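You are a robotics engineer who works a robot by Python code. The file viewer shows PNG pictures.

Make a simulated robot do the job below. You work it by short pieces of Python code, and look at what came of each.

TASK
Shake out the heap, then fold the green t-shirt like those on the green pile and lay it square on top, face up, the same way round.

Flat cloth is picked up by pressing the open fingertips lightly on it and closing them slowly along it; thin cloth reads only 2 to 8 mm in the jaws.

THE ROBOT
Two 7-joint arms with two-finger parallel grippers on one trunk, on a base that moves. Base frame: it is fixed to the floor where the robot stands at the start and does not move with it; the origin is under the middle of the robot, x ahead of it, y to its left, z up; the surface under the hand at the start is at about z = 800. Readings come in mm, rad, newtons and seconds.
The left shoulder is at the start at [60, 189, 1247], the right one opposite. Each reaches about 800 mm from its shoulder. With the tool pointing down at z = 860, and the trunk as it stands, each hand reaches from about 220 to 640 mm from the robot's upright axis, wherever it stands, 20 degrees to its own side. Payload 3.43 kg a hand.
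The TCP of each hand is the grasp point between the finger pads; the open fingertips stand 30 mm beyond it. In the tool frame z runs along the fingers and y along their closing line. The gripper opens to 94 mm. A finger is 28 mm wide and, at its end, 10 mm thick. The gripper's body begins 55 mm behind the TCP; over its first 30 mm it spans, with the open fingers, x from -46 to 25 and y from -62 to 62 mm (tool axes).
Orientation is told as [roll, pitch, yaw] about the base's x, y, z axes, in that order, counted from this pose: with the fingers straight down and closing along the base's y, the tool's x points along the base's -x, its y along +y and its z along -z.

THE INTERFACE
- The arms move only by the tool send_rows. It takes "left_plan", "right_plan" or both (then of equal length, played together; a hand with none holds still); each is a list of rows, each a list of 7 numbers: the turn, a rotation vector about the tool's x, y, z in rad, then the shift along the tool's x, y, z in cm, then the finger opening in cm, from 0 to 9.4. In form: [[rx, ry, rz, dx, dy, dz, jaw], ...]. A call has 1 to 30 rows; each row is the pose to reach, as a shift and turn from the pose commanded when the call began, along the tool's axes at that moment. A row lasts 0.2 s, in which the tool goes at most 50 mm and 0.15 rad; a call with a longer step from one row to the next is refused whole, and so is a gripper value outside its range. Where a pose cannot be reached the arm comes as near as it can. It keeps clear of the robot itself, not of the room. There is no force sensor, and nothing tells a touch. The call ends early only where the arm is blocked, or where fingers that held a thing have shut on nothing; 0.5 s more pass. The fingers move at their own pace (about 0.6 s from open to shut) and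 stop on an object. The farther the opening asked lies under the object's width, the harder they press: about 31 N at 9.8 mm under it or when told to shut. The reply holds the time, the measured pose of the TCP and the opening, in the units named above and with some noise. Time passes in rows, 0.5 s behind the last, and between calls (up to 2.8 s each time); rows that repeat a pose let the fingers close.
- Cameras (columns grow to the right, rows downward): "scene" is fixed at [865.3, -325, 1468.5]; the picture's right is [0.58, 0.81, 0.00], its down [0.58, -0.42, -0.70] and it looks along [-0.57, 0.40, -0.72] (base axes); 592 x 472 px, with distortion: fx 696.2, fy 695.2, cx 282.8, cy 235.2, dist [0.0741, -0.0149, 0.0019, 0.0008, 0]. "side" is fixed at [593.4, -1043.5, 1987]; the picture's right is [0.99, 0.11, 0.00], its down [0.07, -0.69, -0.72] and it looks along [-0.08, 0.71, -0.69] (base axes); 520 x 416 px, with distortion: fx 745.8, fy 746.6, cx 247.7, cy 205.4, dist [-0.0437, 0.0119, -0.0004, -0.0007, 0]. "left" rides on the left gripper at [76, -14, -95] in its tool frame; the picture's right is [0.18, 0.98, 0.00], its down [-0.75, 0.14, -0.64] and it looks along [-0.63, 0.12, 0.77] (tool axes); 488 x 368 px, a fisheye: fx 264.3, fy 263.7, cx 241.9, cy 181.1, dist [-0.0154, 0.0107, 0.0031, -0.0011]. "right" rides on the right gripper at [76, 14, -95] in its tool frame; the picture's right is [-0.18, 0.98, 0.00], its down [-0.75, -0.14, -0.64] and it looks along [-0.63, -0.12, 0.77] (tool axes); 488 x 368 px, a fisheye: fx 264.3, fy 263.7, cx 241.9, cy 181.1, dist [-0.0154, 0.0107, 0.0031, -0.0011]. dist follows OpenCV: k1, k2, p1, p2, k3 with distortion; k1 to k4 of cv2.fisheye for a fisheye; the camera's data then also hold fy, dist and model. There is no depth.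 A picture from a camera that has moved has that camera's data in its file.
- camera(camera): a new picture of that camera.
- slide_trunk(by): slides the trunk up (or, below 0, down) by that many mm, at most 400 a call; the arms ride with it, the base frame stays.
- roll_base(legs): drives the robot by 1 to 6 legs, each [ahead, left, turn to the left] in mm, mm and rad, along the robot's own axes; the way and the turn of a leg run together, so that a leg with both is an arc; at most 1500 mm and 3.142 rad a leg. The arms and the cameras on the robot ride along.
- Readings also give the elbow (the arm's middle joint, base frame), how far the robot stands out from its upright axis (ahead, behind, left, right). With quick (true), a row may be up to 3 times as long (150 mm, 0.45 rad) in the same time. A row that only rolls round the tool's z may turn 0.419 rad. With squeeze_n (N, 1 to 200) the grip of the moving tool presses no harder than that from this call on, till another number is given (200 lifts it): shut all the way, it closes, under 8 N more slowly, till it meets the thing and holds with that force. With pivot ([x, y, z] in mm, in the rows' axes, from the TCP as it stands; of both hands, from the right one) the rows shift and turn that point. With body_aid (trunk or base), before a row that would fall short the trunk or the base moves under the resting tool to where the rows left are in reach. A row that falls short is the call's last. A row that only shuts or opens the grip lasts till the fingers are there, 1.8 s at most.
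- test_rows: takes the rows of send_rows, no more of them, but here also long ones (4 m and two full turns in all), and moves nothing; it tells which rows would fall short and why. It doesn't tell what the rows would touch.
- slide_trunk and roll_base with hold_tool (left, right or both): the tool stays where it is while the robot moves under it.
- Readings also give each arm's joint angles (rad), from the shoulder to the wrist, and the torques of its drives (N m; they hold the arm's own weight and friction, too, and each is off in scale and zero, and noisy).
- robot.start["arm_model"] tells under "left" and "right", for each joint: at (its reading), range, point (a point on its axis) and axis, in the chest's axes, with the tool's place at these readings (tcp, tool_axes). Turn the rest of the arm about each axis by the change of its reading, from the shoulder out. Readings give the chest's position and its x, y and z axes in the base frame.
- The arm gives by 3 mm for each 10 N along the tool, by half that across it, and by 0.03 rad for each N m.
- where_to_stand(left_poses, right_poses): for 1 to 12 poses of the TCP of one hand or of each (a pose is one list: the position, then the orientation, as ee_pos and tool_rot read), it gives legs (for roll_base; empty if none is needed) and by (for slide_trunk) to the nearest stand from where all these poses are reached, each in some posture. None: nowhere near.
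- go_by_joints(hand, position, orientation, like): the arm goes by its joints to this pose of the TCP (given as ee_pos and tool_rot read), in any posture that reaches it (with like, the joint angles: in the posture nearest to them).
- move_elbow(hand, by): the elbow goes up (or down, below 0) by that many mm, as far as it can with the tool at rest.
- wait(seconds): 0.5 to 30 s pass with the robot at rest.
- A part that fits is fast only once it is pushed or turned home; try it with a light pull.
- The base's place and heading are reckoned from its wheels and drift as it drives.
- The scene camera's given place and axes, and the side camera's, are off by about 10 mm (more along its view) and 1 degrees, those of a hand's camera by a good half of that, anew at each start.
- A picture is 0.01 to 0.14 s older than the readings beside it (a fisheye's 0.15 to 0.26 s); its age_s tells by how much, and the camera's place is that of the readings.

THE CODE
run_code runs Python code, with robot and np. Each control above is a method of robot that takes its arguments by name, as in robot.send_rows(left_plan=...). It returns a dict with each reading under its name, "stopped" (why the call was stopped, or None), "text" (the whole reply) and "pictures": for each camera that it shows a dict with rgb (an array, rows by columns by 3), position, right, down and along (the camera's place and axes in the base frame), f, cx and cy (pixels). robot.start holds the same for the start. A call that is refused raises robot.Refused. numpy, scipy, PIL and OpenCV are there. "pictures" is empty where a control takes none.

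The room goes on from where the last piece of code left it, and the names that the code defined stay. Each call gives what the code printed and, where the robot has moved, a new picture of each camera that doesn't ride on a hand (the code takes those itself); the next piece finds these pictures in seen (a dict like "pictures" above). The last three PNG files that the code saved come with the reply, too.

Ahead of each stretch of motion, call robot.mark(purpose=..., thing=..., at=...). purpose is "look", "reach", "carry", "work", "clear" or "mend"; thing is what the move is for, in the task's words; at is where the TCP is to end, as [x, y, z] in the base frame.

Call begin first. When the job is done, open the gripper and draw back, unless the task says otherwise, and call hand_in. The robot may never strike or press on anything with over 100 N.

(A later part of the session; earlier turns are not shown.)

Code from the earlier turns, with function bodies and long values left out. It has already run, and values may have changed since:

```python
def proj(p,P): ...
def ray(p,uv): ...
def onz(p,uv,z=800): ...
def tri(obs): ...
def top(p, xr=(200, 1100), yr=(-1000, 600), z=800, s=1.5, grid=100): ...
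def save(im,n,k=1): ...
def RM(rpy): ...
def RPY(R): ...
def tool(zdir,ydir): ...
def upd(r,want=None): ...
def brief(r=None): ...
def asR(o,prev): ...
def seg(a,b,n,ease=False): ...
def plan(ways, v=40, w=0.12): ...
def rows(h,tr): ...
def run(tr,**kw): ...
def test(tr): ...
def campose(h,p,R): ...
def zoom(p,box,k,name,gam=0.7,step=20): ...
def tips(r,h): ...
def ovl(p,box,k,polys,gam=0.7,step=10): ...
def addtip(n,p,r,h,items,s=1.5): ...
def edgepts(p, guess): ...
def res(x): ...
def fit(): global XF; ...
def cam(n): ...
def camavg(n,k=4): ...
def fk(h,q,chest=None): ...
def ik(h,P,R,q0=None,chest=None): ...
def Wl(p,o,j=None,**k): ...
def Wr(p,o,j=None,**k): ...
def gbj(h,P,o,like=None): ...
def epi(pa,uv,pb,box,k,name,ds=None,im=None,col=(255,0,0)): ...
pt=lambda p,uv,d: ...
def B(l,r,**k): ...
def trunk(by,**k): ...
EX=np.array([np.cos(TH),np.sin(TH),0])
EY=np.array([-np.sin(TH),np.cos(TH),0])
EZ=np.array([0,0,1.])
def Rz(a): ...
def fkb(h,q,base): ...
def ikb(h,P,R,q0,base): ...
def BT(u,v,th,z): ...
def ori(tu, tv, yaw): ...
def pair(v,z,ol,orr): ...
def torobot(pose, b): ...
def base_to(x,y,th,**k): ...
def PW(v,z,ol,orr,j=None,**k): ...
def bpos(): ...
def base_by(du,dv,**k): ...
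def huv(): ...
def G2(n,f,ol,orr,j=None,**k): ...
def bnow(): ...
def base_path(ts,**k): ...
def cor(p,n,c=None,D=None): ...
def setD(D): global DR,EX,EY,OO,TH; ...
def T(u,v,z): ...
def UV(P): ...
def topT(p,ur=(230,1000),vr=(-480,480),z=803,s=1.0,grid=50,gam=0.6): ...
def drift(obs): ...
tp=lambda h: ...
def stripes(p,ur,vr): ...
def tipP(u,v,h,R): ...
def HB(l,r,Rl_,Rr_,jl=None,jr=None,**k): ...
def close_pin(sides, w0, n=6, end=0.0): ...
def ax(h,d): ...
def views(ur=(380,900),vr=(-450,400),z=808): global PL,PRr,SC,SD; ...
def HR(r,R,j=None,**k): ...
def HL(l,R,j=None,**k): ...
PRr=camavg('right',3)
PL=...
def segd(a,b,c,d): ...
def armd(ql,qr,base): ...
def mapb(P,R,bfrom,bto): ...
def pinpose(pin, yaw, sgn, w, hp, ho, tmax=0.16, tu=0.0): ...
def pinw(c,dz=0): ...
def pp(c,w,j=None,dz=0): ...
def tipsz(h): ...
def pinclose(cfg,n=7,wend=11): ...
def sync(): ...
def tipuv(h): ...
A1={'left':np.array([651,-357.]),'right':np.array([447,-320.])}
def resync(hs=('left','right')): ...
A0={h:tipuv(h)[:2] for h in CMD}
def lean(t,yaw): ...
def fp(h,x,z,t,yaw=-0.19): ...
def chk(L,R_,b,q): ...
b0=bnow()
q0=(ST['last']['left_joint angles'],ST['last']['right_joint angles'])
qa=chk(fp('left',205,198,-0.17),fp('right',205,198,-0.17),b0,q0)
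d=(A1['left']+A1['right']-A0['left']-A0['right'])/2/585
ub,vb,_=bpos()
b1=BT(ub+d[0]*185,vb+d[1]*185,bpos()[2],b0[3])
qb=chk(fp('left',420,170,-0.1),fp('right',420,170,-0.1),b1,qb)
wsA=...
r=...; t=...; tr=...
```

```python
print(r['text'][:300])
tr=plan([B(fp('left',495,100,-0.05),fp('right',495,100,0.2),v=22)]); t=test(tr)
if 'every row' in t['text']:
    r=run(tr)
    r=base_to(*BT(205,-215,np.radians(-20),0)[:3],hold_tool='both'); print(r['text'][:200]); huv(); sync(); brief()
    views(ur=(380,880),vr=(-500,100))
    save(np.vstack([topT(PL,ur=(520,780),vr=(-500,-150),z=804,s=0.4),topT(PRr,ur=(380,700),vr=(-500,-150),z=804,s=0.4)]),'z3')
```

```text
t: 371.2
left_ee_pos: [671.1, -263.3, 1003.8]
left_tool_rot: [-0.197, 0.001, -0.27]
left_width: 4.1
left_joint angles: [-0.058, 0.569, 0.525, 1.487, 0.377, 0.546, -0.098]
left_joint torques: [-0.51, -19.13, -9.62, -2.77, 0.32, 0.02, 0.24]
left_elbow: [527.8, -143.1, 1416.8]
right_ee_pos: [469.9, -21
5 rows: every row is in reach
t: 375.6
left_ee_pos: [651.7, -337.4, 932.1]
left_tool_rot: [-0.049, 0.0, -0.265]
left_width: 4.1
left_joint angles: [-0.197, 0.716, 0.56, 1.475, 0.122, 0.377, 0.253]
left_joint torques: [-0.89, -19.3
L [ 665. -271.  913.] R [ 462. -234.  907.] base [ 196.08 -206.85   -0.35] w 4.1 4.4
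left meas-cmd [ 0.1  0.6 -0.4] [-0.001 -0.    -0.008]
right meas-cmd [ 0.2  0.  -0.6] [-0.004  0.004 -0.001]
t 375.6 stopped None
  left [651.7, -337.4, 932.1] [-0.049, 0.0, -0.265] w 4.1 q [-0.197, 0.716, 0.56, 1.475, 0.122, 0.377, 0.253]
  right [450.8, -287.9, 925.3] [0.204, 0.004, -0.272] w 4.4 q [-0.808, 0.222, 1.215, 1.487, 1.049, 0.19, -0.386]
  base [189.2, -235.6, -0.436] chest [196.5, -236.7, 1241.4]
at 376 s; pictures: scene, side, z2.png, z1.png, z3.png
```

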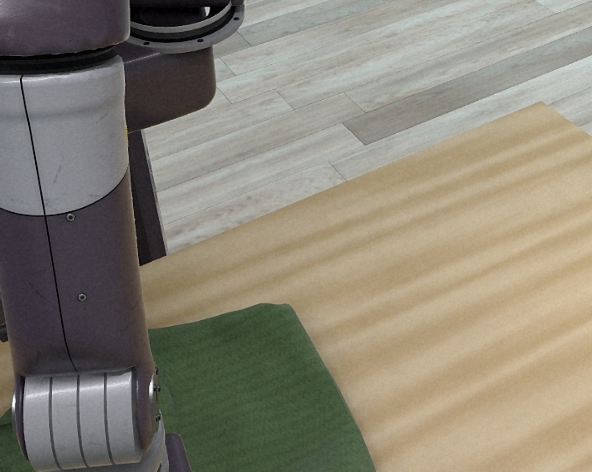

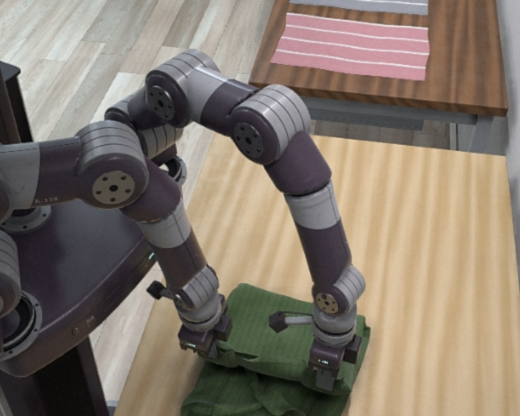

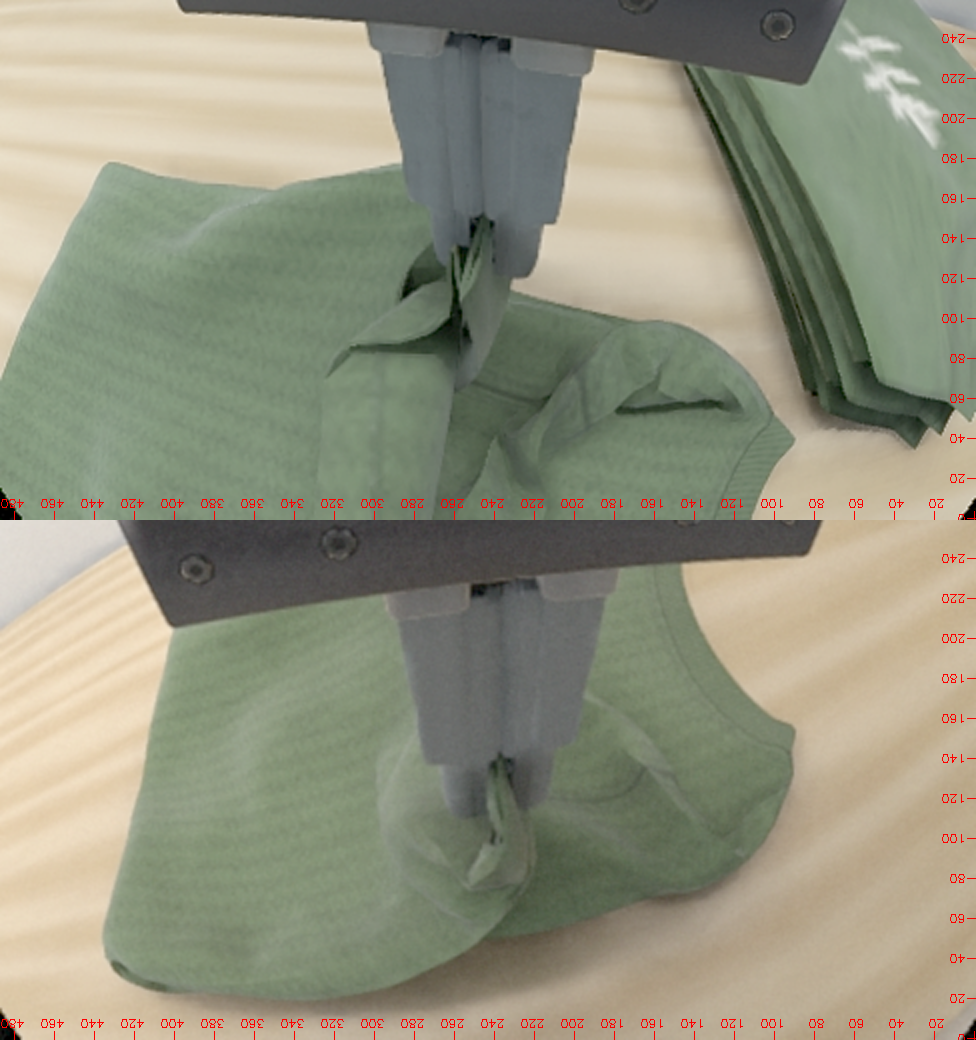

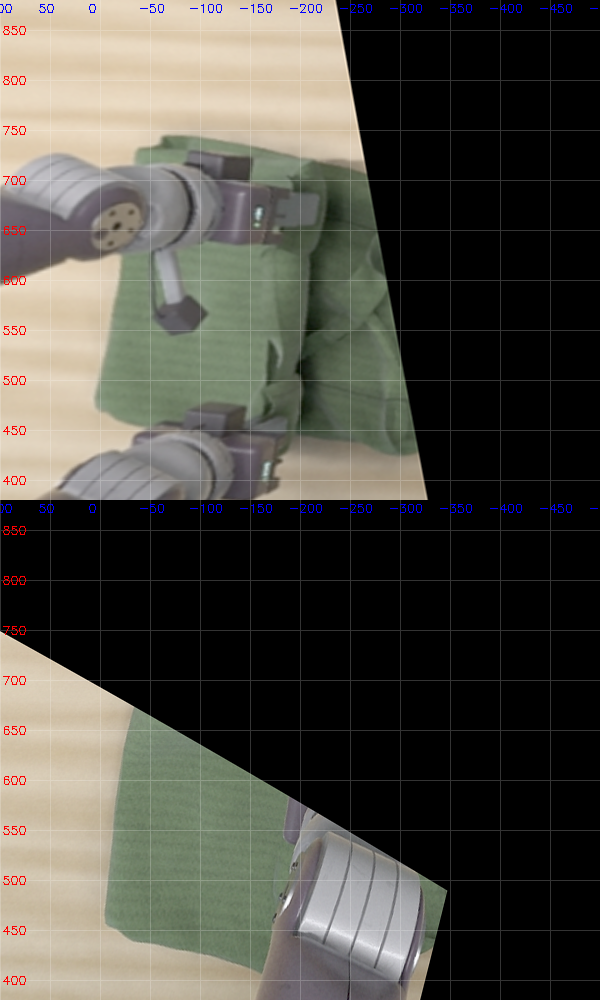

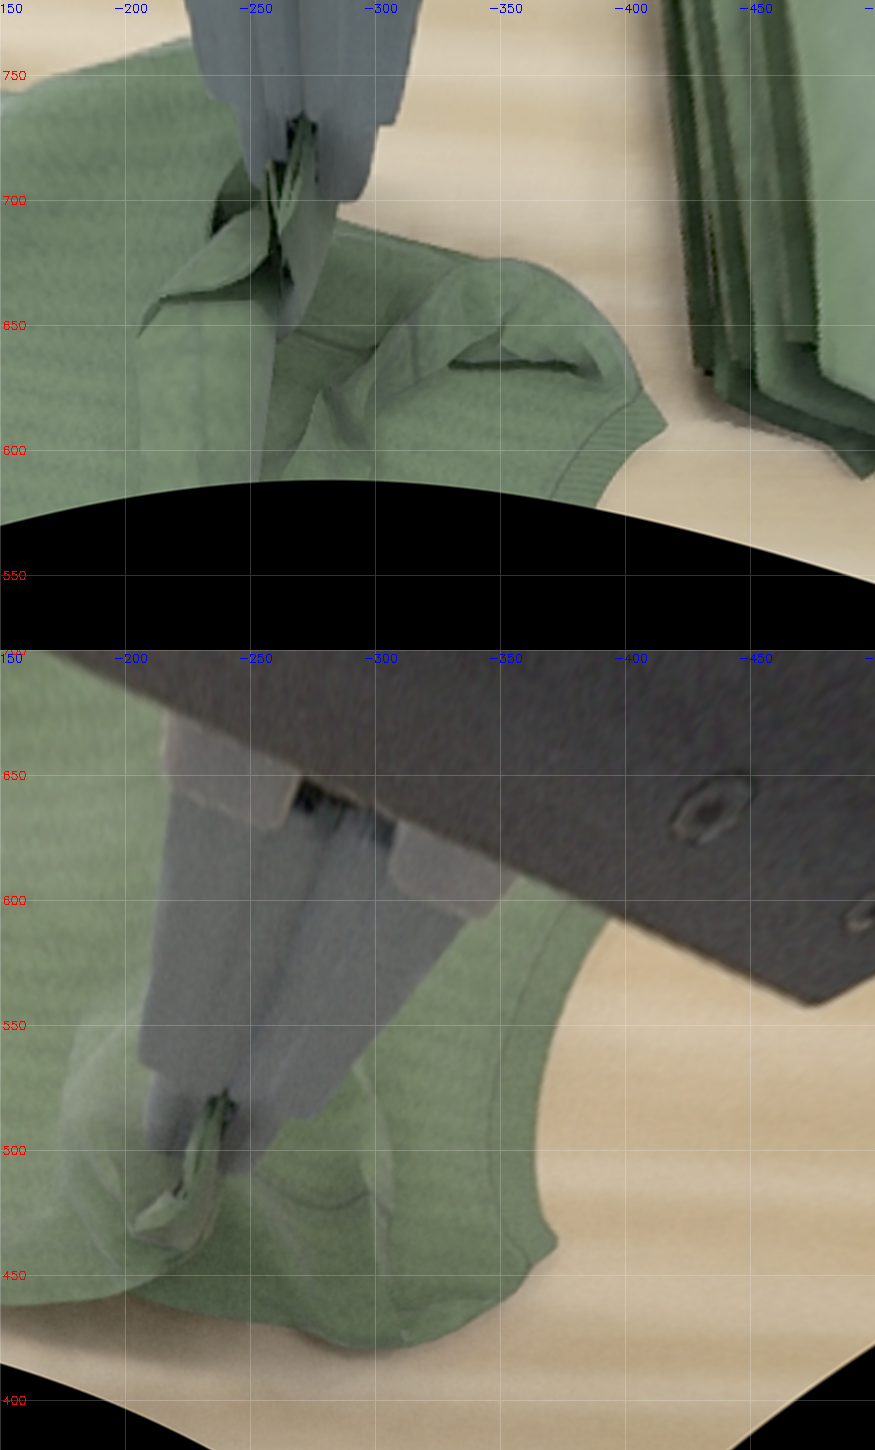

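```python
ZC={'left':2.5,'right':-3.5}
CF={'left':dict(pin=(646,-359),yaw=-0.2,sgn=-1,w=46,hp=ZC['left']+14,ho=ZC['left']+10.5,tmax=0.25),'right':dict(pin=(444,-319),yaw=-0.2,sgn=-1,w=46,hp=ZC['right']+11,ho=ZC['right']+7.5,tmax=0.25)}
def sh(P,du=0,dv=0,dz=0): return (P[0]+du*EX+dv*EY+dz*EZ,P[1],P[2])
eL=pp(CF['left'],4.5,0); eR=pp(CF['right'],4.5,0)
tr=plan([B(sh(eL,3,18,32),sh(eR,3,18,32),v=20),B(eL,eR,v=10)]); t=test(tr)
robot.mark(purpose='work',thing='green t-shirt hem (half fold)',at=[float(x) for x in eR[0]])
if 'every row' in t['text']:
    r=run(tr); huv(); sync(); brief()
    views(ur=(380,880),vr=(-500,100))
```

```text
9 rows: every row is in reach
L [ 645. -364.  827.] R [ 443. -324.  818.] base [ 195.97 -206.66   -0.35] w 4.2 4.8
left meas-cmd [-0.   0.6  0.4] [-0.002 -0.    -0.004]
right meas-cmd [0.2 1.  1.2] [-0.014  0.008 -0.003]
t 377.9 stopped None
  left [622.2, -433.1, 845.5] [0.246, -0.001, -0.28] w 4.2 q [-0.517, 1.246, 0.318, 1.031, -0.297, 0.721, 0.913]
  right [424.5, -376.1, 837.3] [0.258, 0.007, -0.279] w 4.8 q [-0.461, 0.283, 1.672, 1.082, 1.454, 0.25, -1.134]
  base [189.1, -235.4, -0.436] chest [195.7, -236.6, 1240.5]
at 378 s; pictures: scene, side, z2.png, z1.png, z3.png
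```

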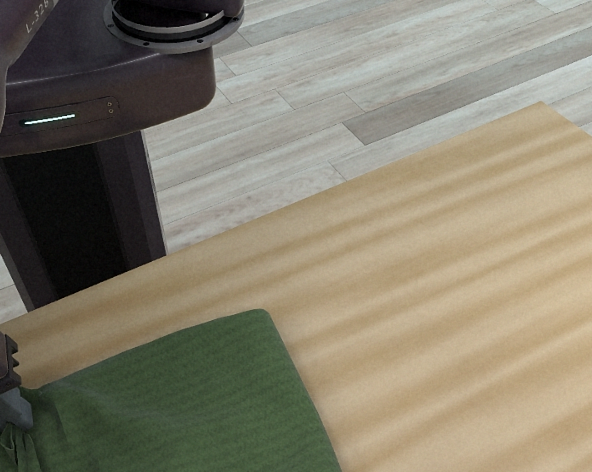

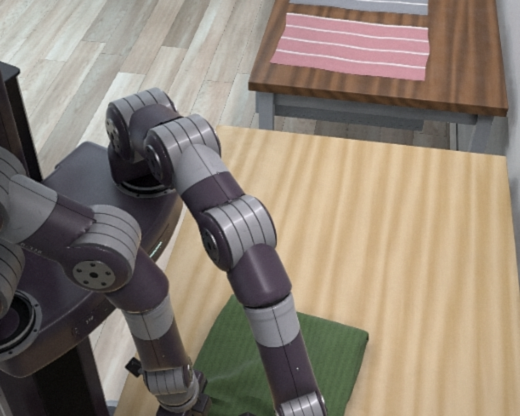

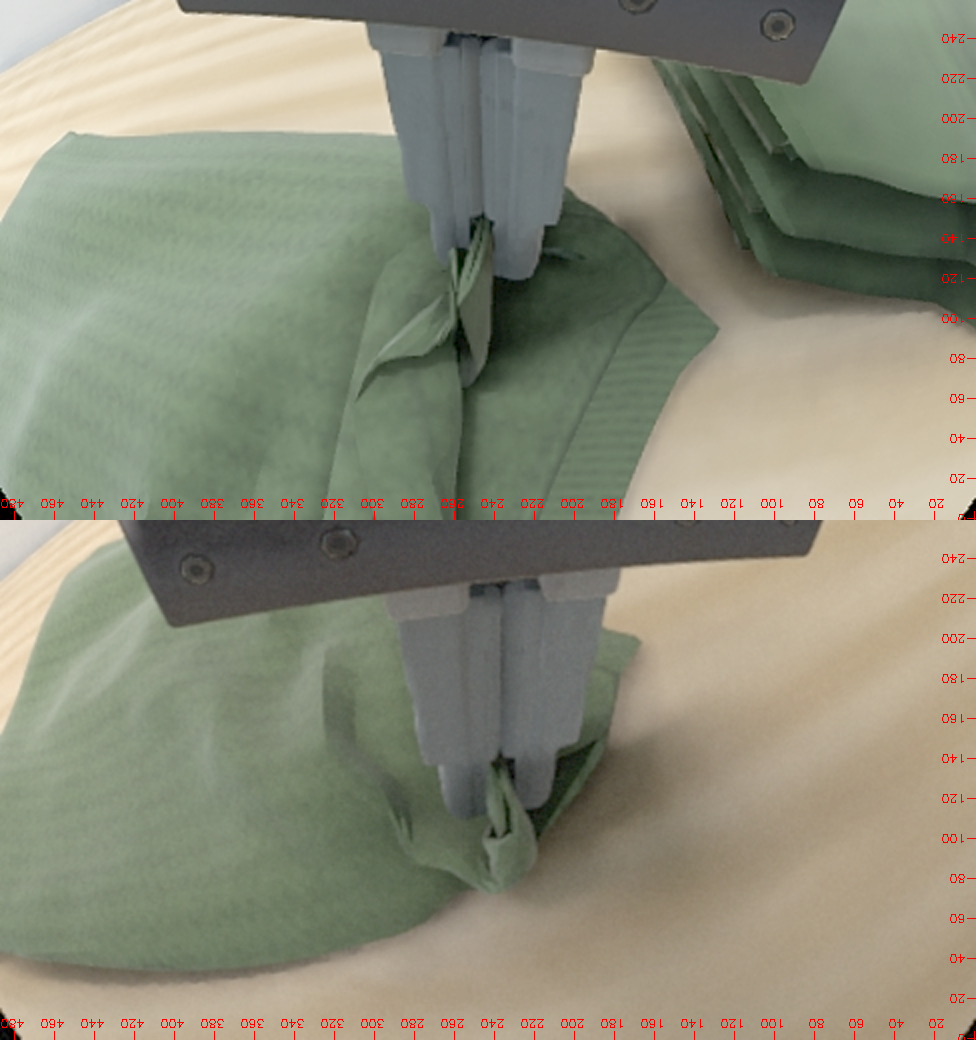

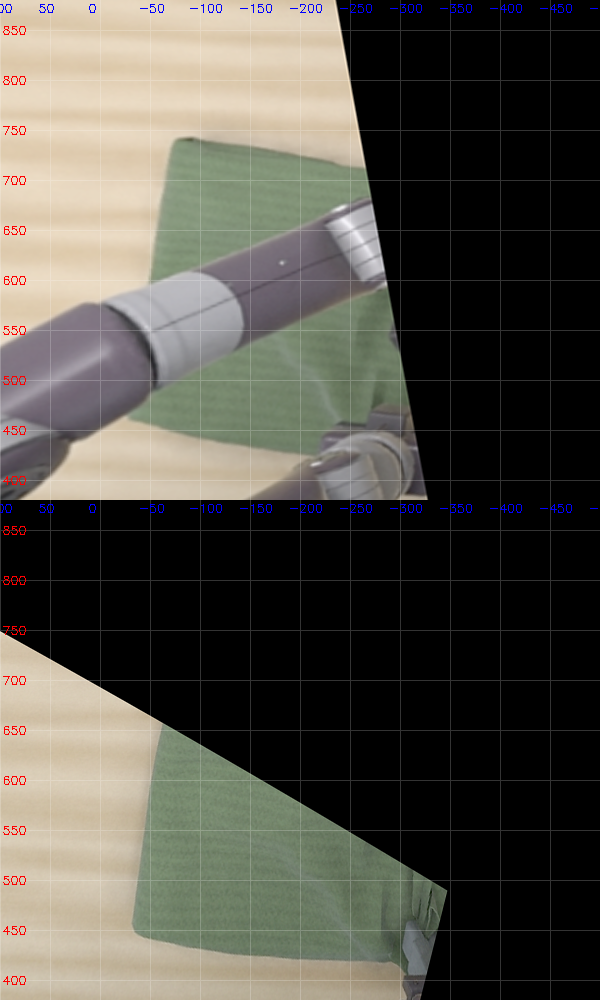

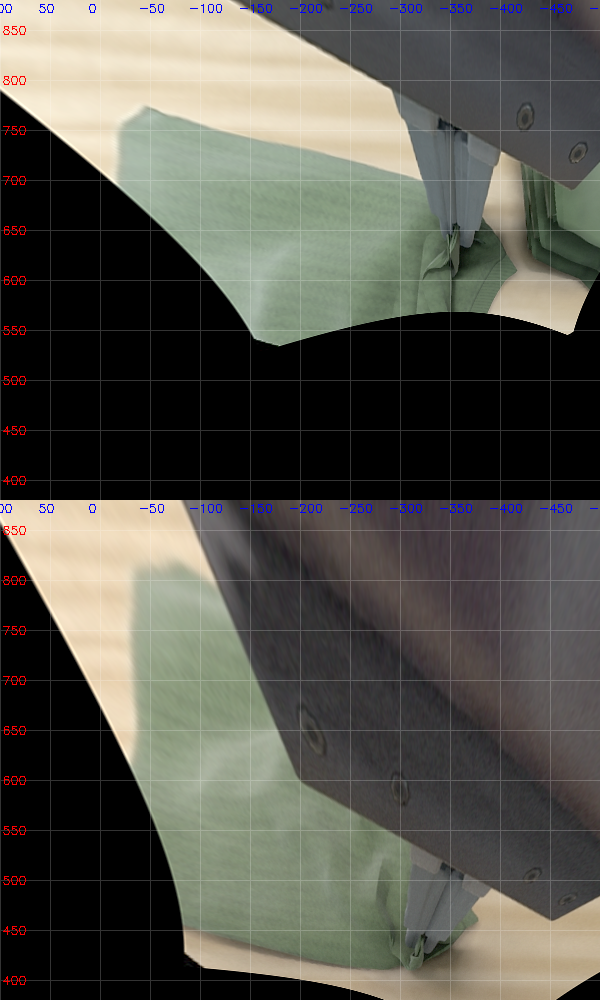

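```python
CF['left'].update(hp=ZC['left']+14,ho=ZC['left']+8,tmax=0.25); CF['right'].update(hp=ZC['right']+12.5,ho=ZC['right']+6.5,tmax=0.25)
robot.mark(purpose='reach',thing='folded green t-shirt at the shoulders',at=[float(x) for x in pp(CF['right'],44)[0]])
ws=[B(pp(CF['left'],min(w,38)),pp(CF['right'],w)) for w in (13,20,28,36,44)]+[B(pp(CF['left'],38),pp(CF['right'],44))]
tr=plan(ws); t=test(tr)
if 'every row' in t['text']:
    r=run(tr); huv(); sync()
    for h in CF: print(h,tipsz(h))
    views(ur=(380,880),vr=(-500,100))
    save(np.vstack([topT(PL,ur=(560,740),vr=(-480,-260),z=805,s=0.3,grid=20),topT(PRr,ur=(380,540),vr=(-440,-220),z=800,s=0.3,grid=20)]),'z3')
```

```text
6 rows: every row is in reach
L [ 642. -379.  825.] R [ 439. -342.  817.] base [ 195.97 -206.66   -0.35] w 36.2 43.6
left meas-cmd [ 1.3  0.7 -0.8] [-0.004  0.004 -0.011]
right meas-cmd [ 0.9  0.3 -1.1] [-0.006  0.005 -0.004]
left [9.7, 11.0, 15.7, 17.0]
right [1.8, 3.0, 8.1, 9.2]
at 380 s; pictures: scene, side, z2.png, z1.png, z3.png
```

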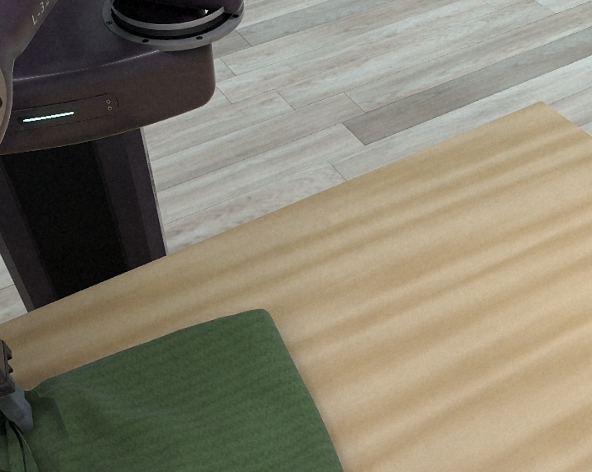

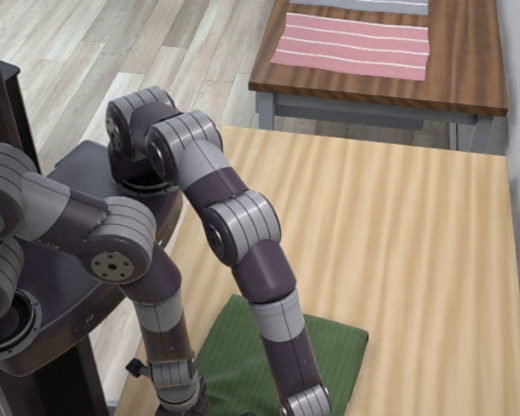

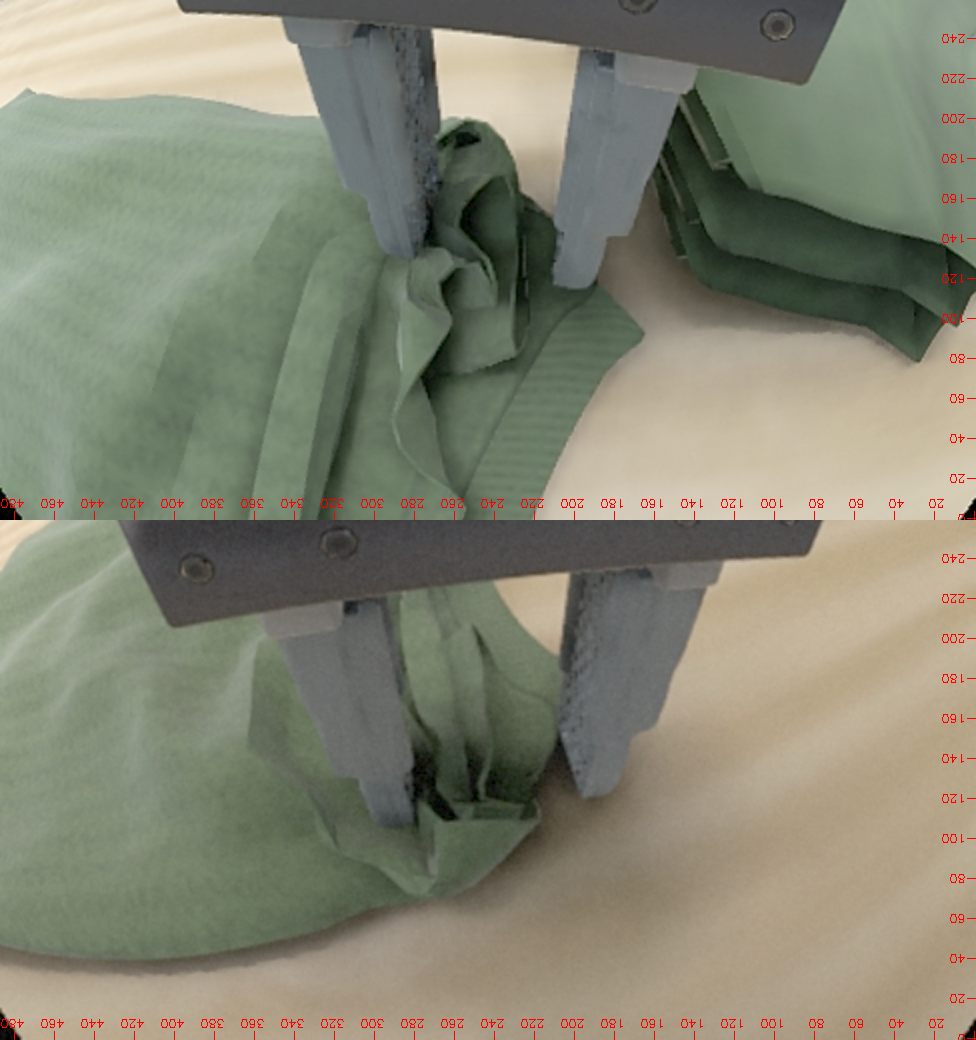

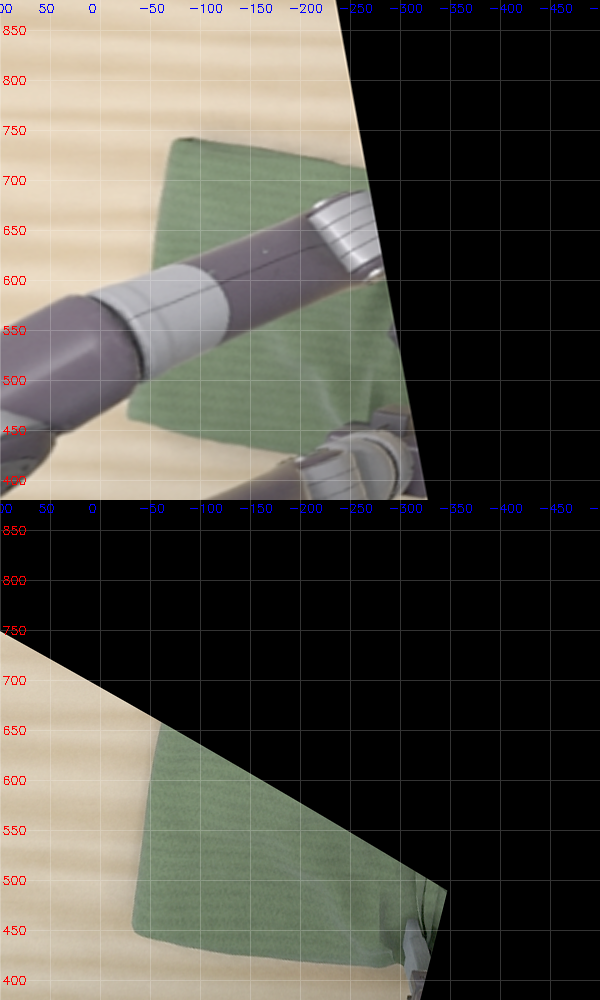

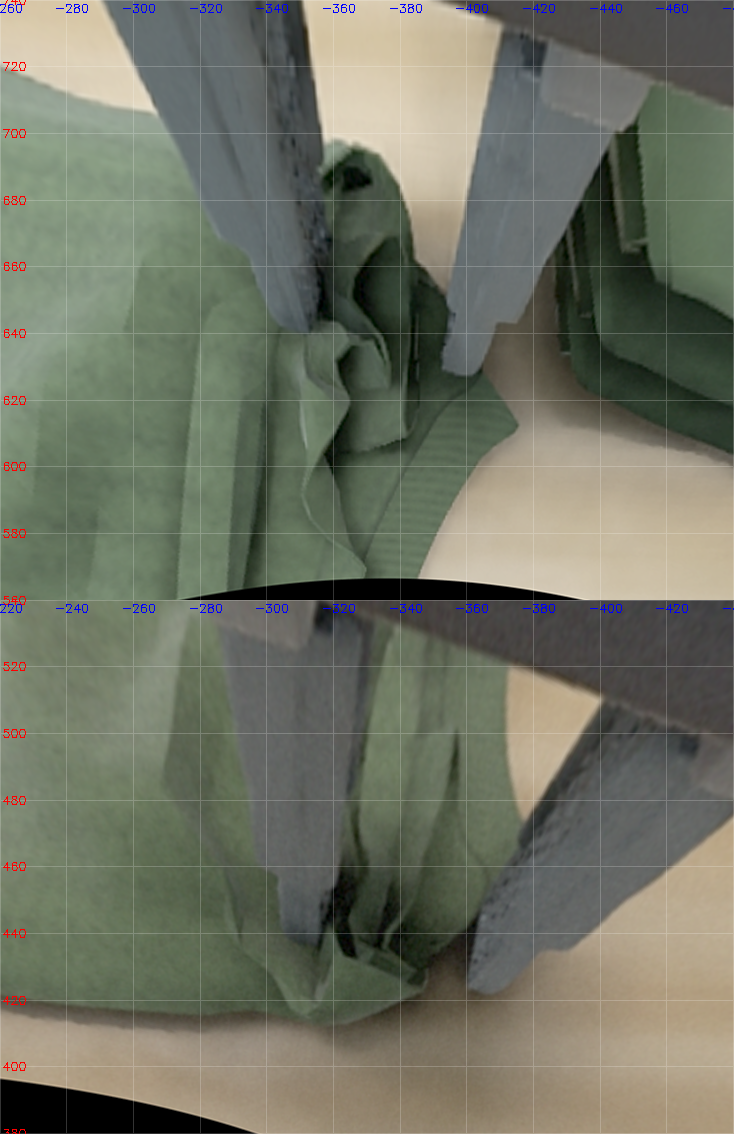

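```python
CF['left'].update(pin=(649,-358),w=39,hp=ZC['left']+7,ho=ZC['left']+4,tmax=0.4); CF['right'].update(pin=(450,-319),w=50,hp=ZC['right']+6,ho=ZC['right']+3,tmax=0.4)
a={h:dict(CF[h]) for h in CF}
for h in a: a[h].update(hp=ZC[h]+14,ho=ZC[h]+9)
tr=plan([B(pp(a['left'],39),pp(a['right'],50)),B(pp(CF['left'],39),pp(CF['right'],50),n=2)])
r=run(tr); sync()
for h in CF: print(h,np.array(tipsz(h))-ZC[h])
Hp={h:np.mean(tipsz(h)[2:]) for h in CF}; print(Hp)
```

```text
left meas-cmd [0.9 1.  2.2] [-0.009  0.001 -0.012]
right meas-cmd [0.2 0.3 1.9] [-0.016  0.007 -0.004]
left [ 5.9  6.6  9.3 10. ]
right [4.4 5.  8.3 9. ]
{'left': np.float64(12.15), 'right': np.float64(5.15)}
at 381 s; pictures: scene, side
```

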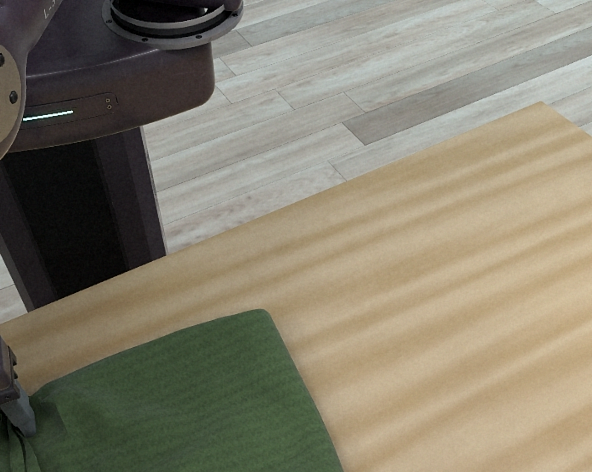

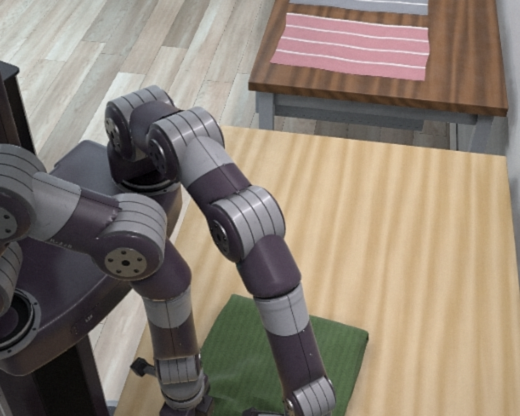

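```python
CF['left'].update(hp=ZC['left']+9,ho=ZC['left']-1.5); CF['right'].update(hp=ZC['right']+8,ho=ZC['right']-3)
tr=plan([B(pp(CF['left'],39),pp(CF['right'],50),n=3)]); t=test(tr)
if 'every row' in t['text']:
    r=run(tr); sync()
    for h in CF: print(h,np.array(tipsz(h))-ZC[h])
    views(ur=(380,880),vr=(-500,100))
    save(np.vstack([topT(PL,ur=(560,740),vr=(-480,-260),z=803,s=0.3,grid=20),topT(PRr,ur=(380,540),vr=(-440,-220),z=798,s=0.3,grid=20)]),'z3')
    t=test(pinclose(CF,wend=13))
```

```text
3 rows: every row is in reach
left meas-cmd [1.  0.4 2.2] [ 0.003  0.006 -0.008]
right meas-cmd [ 0.6 -0.4  3.9] [ 0.006  0.    -0.002]
left [ 0.7  2.8 11.1 13.2]
right [ 1.1  2.9 11.7 13.4]
9 rows: every row is in reach
at 386 s; pictures: scene, side, z2.png, z1.png, z3.png
```

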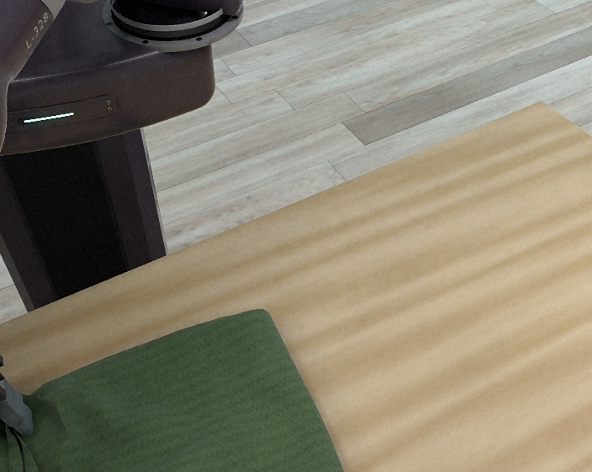

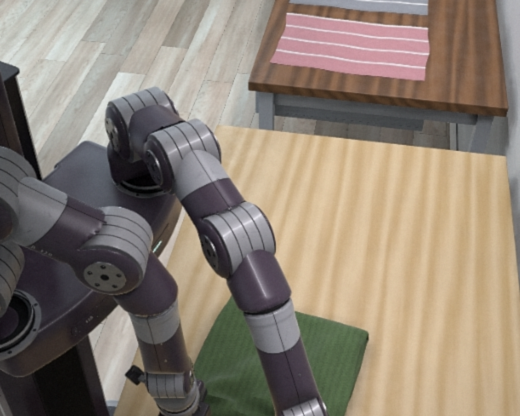

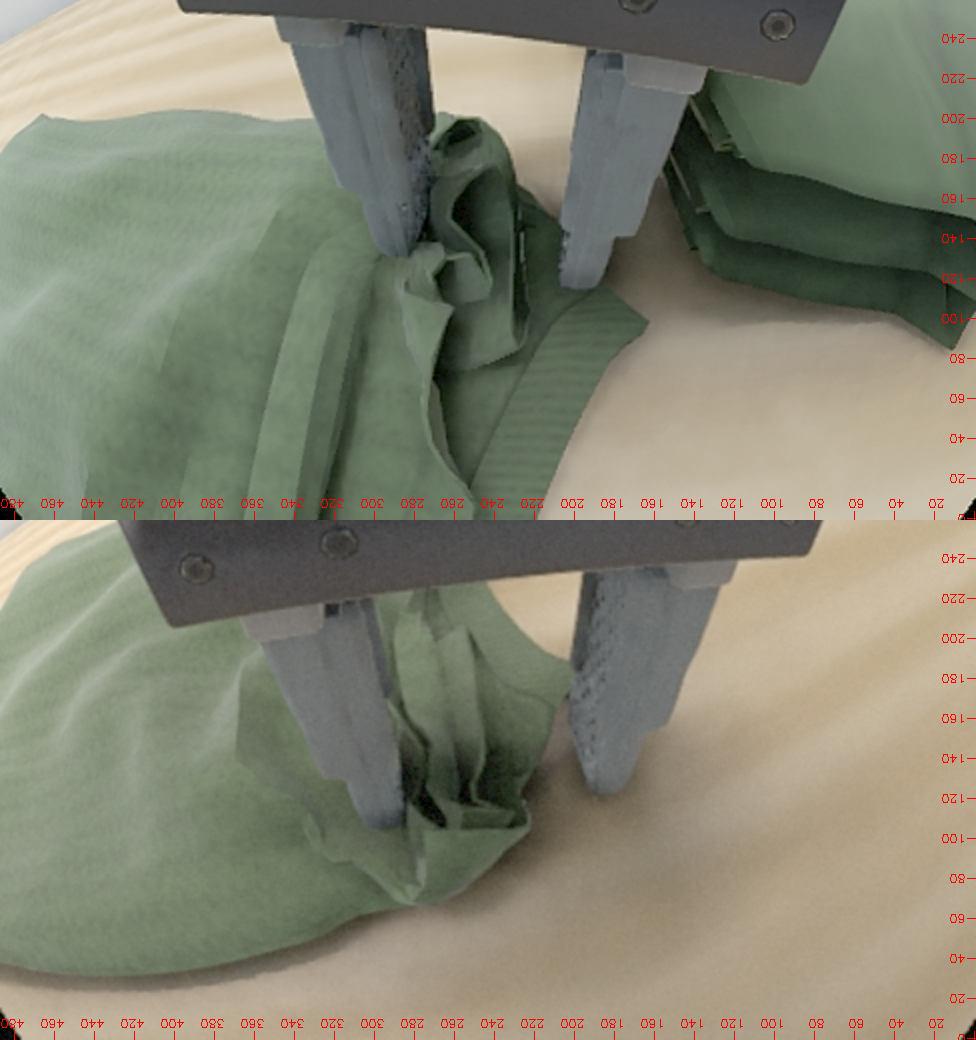

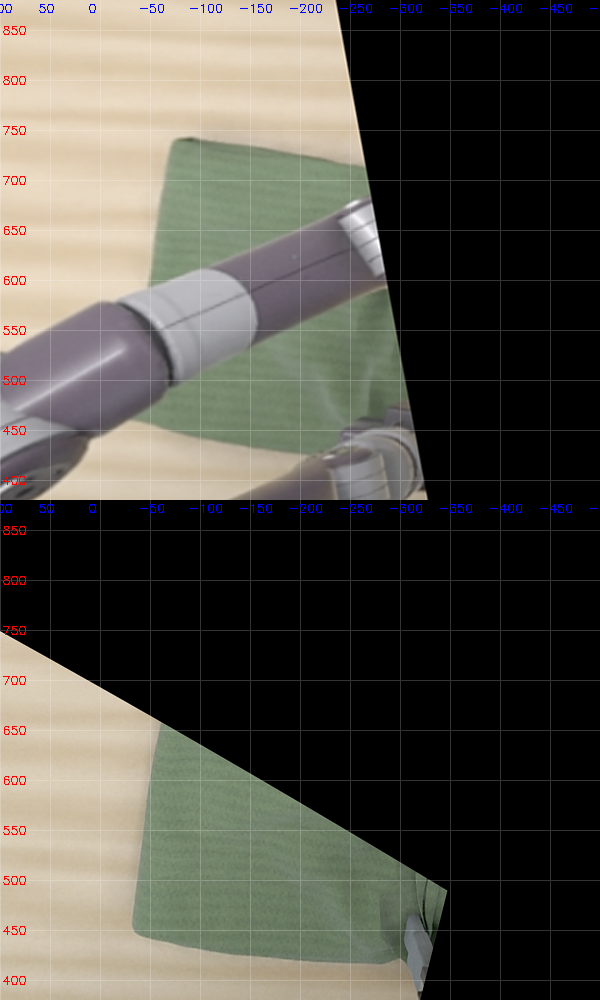

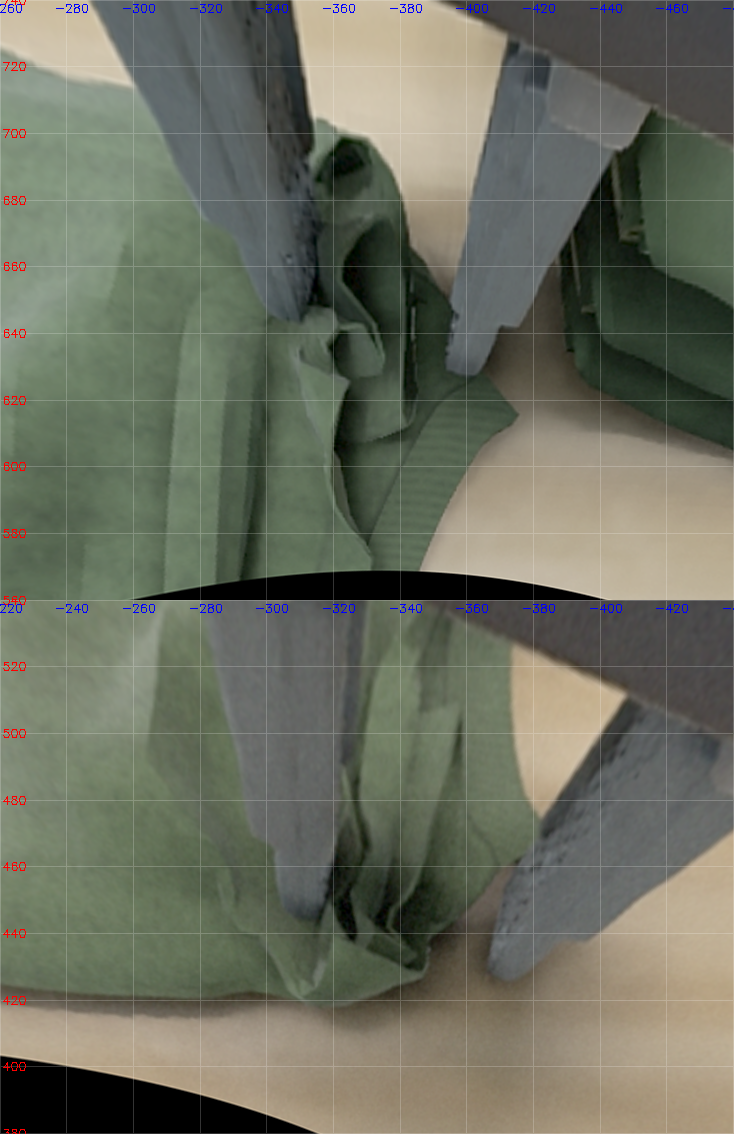

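```python
CF['left'].update(hp=ZC['left']+7.0,ho=ZC['left']-1.3,tmax=0.32); CF['right'].update(hp=ZC['right']+6.0,ho=ZC['right']-1.0,tmax=0.30)
tr=plan([B(pp(CF['left'],39),pp(CF['right'],50),n=1)]); t2=pinclose(CF,n=8,wend=13); tr={h:tr[h]+t2[h] for h in tr}
t=test(tr)
if 'every row' in t['text']:
    r=run(tr); huv(); sync()
    for h in CF: print(h,np.array(tipsz(h))-ZC[h])
    PL=camavg('left',2); PRr=camavg('right',3)
    save(np.hstack([np.rot90(zoom(PL,(150,20,330,200),3,None,0.55),2),np.rot90(zoom(PRr,(150,20,330,200),3,None,0.55),2)]).copy(),'a')
```

```text
11 rows: every row is in reach
L [ 647. -367.  818.] R [ 448. -328.  811.] base [ 195.98 -206.76   -0.35] w 6.2 8.9
left meas-cmd [ 0.8 -0.2  1.4] [-0.003  0.004 -0.006]
right meas-cmd [ 0.4 -0.6  2.9] [-0.007  0.006 -0.003]
left [ 2.2  5.4  7.3 10.5]
right [ 2.6  5.7  8.3 11.4]
at 393 s; pictures: scene, side, a.png
```

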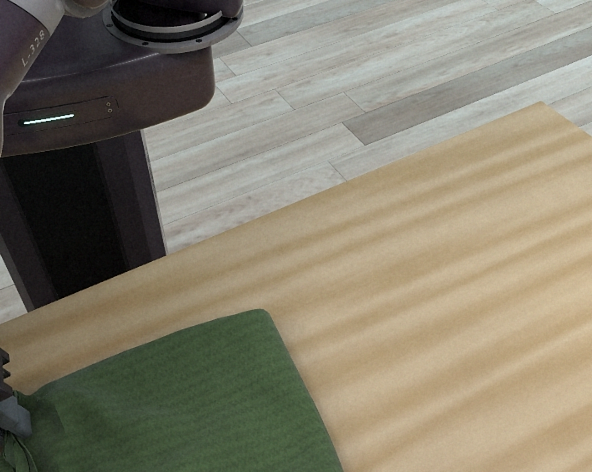

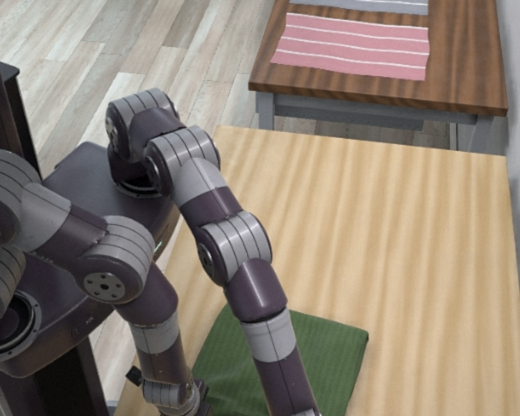

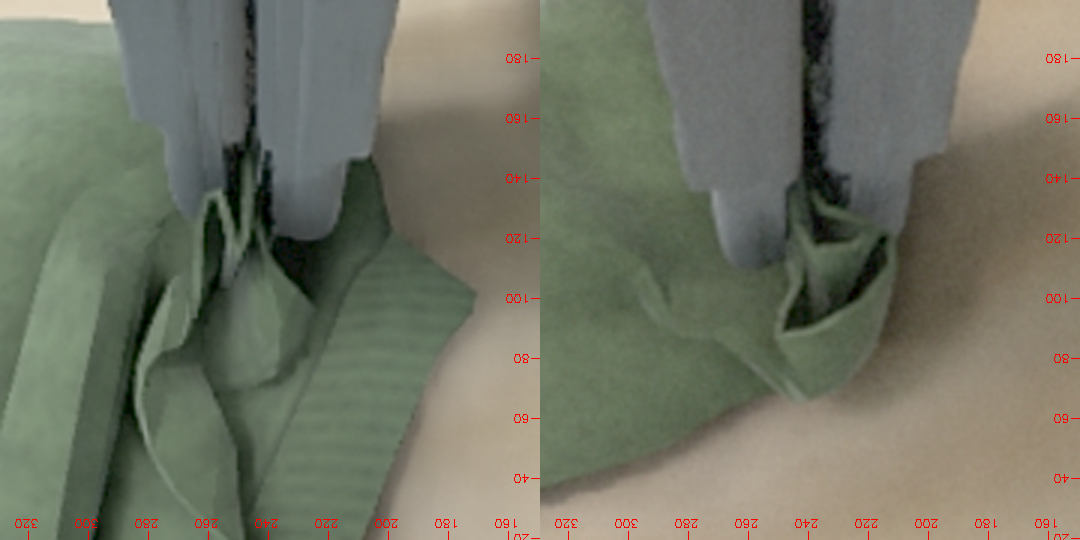

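```python
robot.mark(purpose='mend',thing='folded green t-shirt at the far shoulder',at=[float(x) for x in pp(CF['left'],40)[0]])
c1=dict(CF['left']); c1.update(hp=ZC['left']+14,ho=ZC['left']+9)
c2=dict(c1); c2.update(pin=(654,-357),yaw=0.0,w=42)
c3=dict(c2); c3.update(hp=ZC['left']+7.5,ho=ZC['left']-3)
W=lambda P,**k: Wl(P[0],P[1],P[2],**k)
tr=plan([W(pp(c1,16)),W(pp(c1,26)),W(pp(c2,42),n=3),W(pp(c2,42))]); t=test(tr)
if 'every row' in t['text']:
    r=run(tr); sync()
    PL=camavg('left',3)
    save(np.rot90(zoom(PL,(100,20,360,220),4,None,0.55),2).copy(),'a'); save(topT(PL,ur=(560,740),vr=(-480,-260),z=803,s=0.3,grid=20),'b')
    print(np.array(tipsz('left'))-ZC['left'])
```

```text
7 rows: every row is in reach
left meas-cmd [ 0.6  0.8 -0.5] [-0.006  0.001 -0.006]
right meas-cmd [ 0.5 -0.5  2.9] [-0.007  0.007 -0.005]
[ 8.3  9.3 13.6 14.6]
at 394 s; pictures: scene, side, a.png, b.png
```

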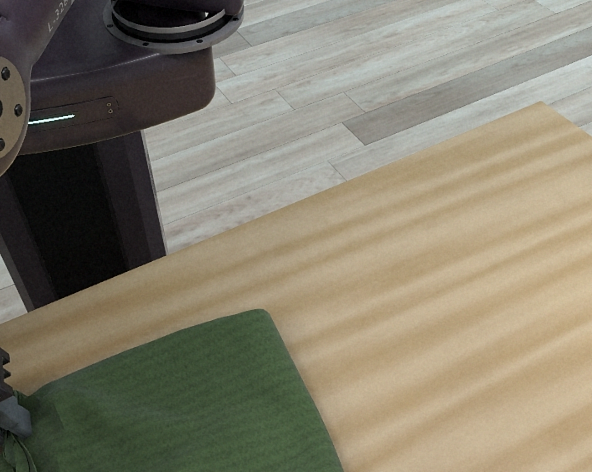

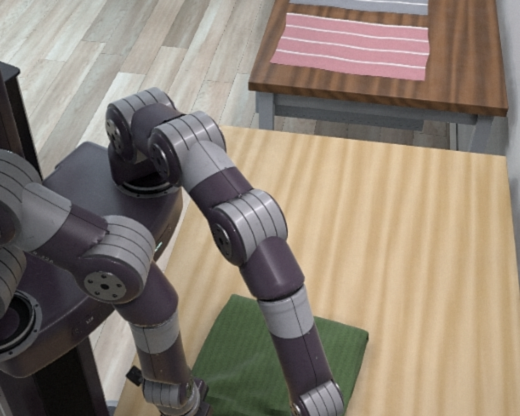

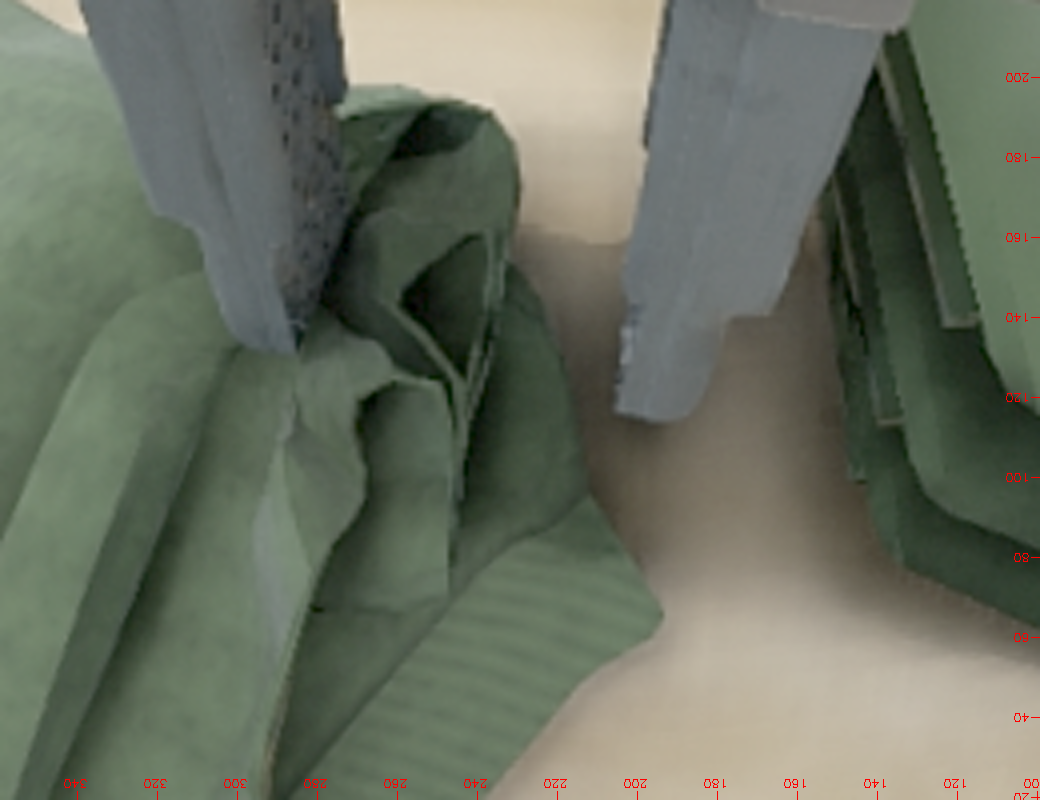

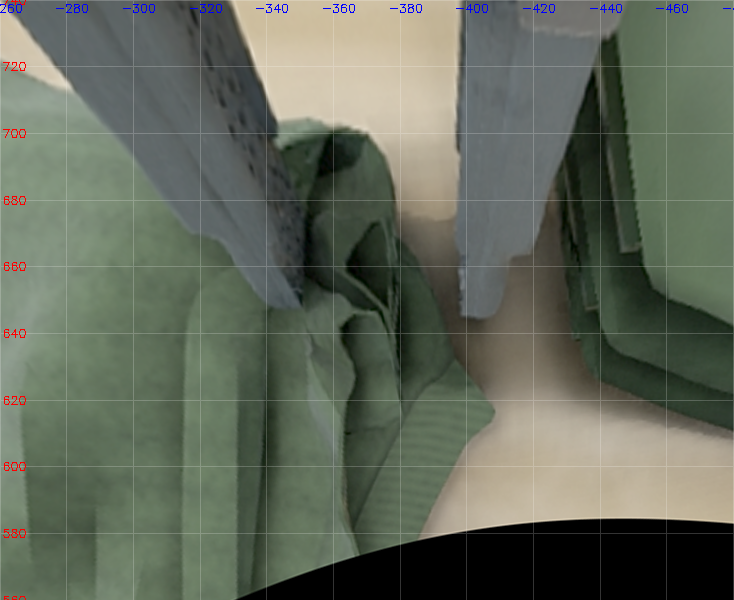

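```python
c3.update(hp=ZC['left']+7.0,ho=ZC['left']-3.5,tmax=0.33)
r=run(plan([W(pp(c3,42),n=3)])); sync(); z=np.array(tipsz('left'))-ZC['left']; print(z)
Ho=z[:2].mean(); print('outer centre',Ho,'pin centre',z[2:].mean())
```

```text
left meas-cmd [0.6 0.4 2.8] [-0.003 -0.001 -0.009]
right meas-cmd [ 0.2 -0.4  2.9] [-0.007  0.004 -0.003]
[-0.8  1.2  9.8 11.9]
outer centre 0.20000000000000007 pin centre 10.850000000000001
at 396 s; pictures: scene, side
```

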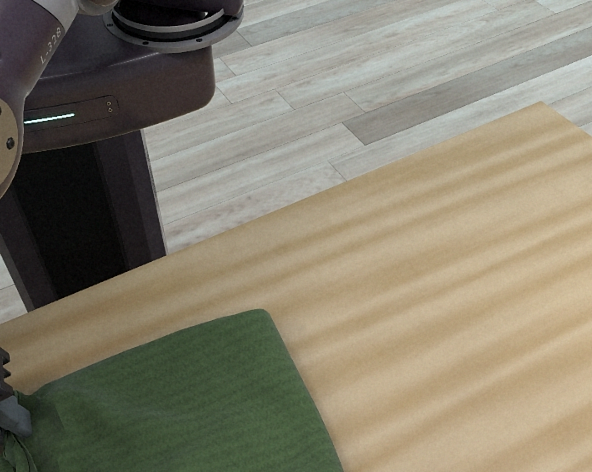

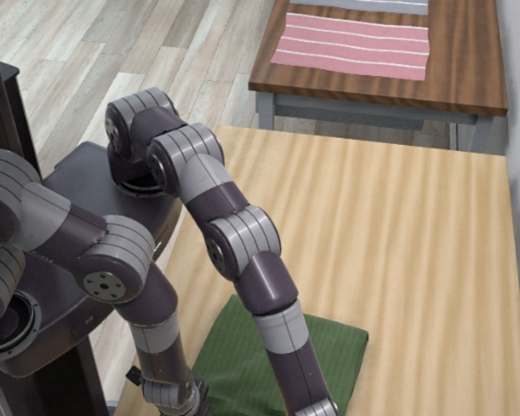

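```python
c3.update(hp=ZC['left']+6.7,ho=ZC['left']-3.5,tmax=0.39); CF['left']=c3
tr=pinclose({'left':c3},n=8,wend=13); t=test(tr)
if 'every row' in t['text']:
    r=run(tr); huv(); sync(); print(np.array(tipsz('left'))-ZC['left'])
    PL=camavg('left',3)
    save(np.rot90(zoom(PL,(100,20,360,220),4,None,0.55),2).copy(),'a')
```

```text
10 rows: every row is in reach
L [ 654. -367.  817.] R [ 448. -328.  811.] base [ 195.97 -206.66   -0.35] w 7.9 8.9
left meas-cmd [-0.5 -0.3  1.6] [ 0.027 -0.002 -0.005]
right meas-cmd [ 0.4 -0.7  2.7] [-0.009  0.007 -0.005]
[ 0.6  4.2  7.  10.5]
at 398 s; pictures: scene, side, a.png
```

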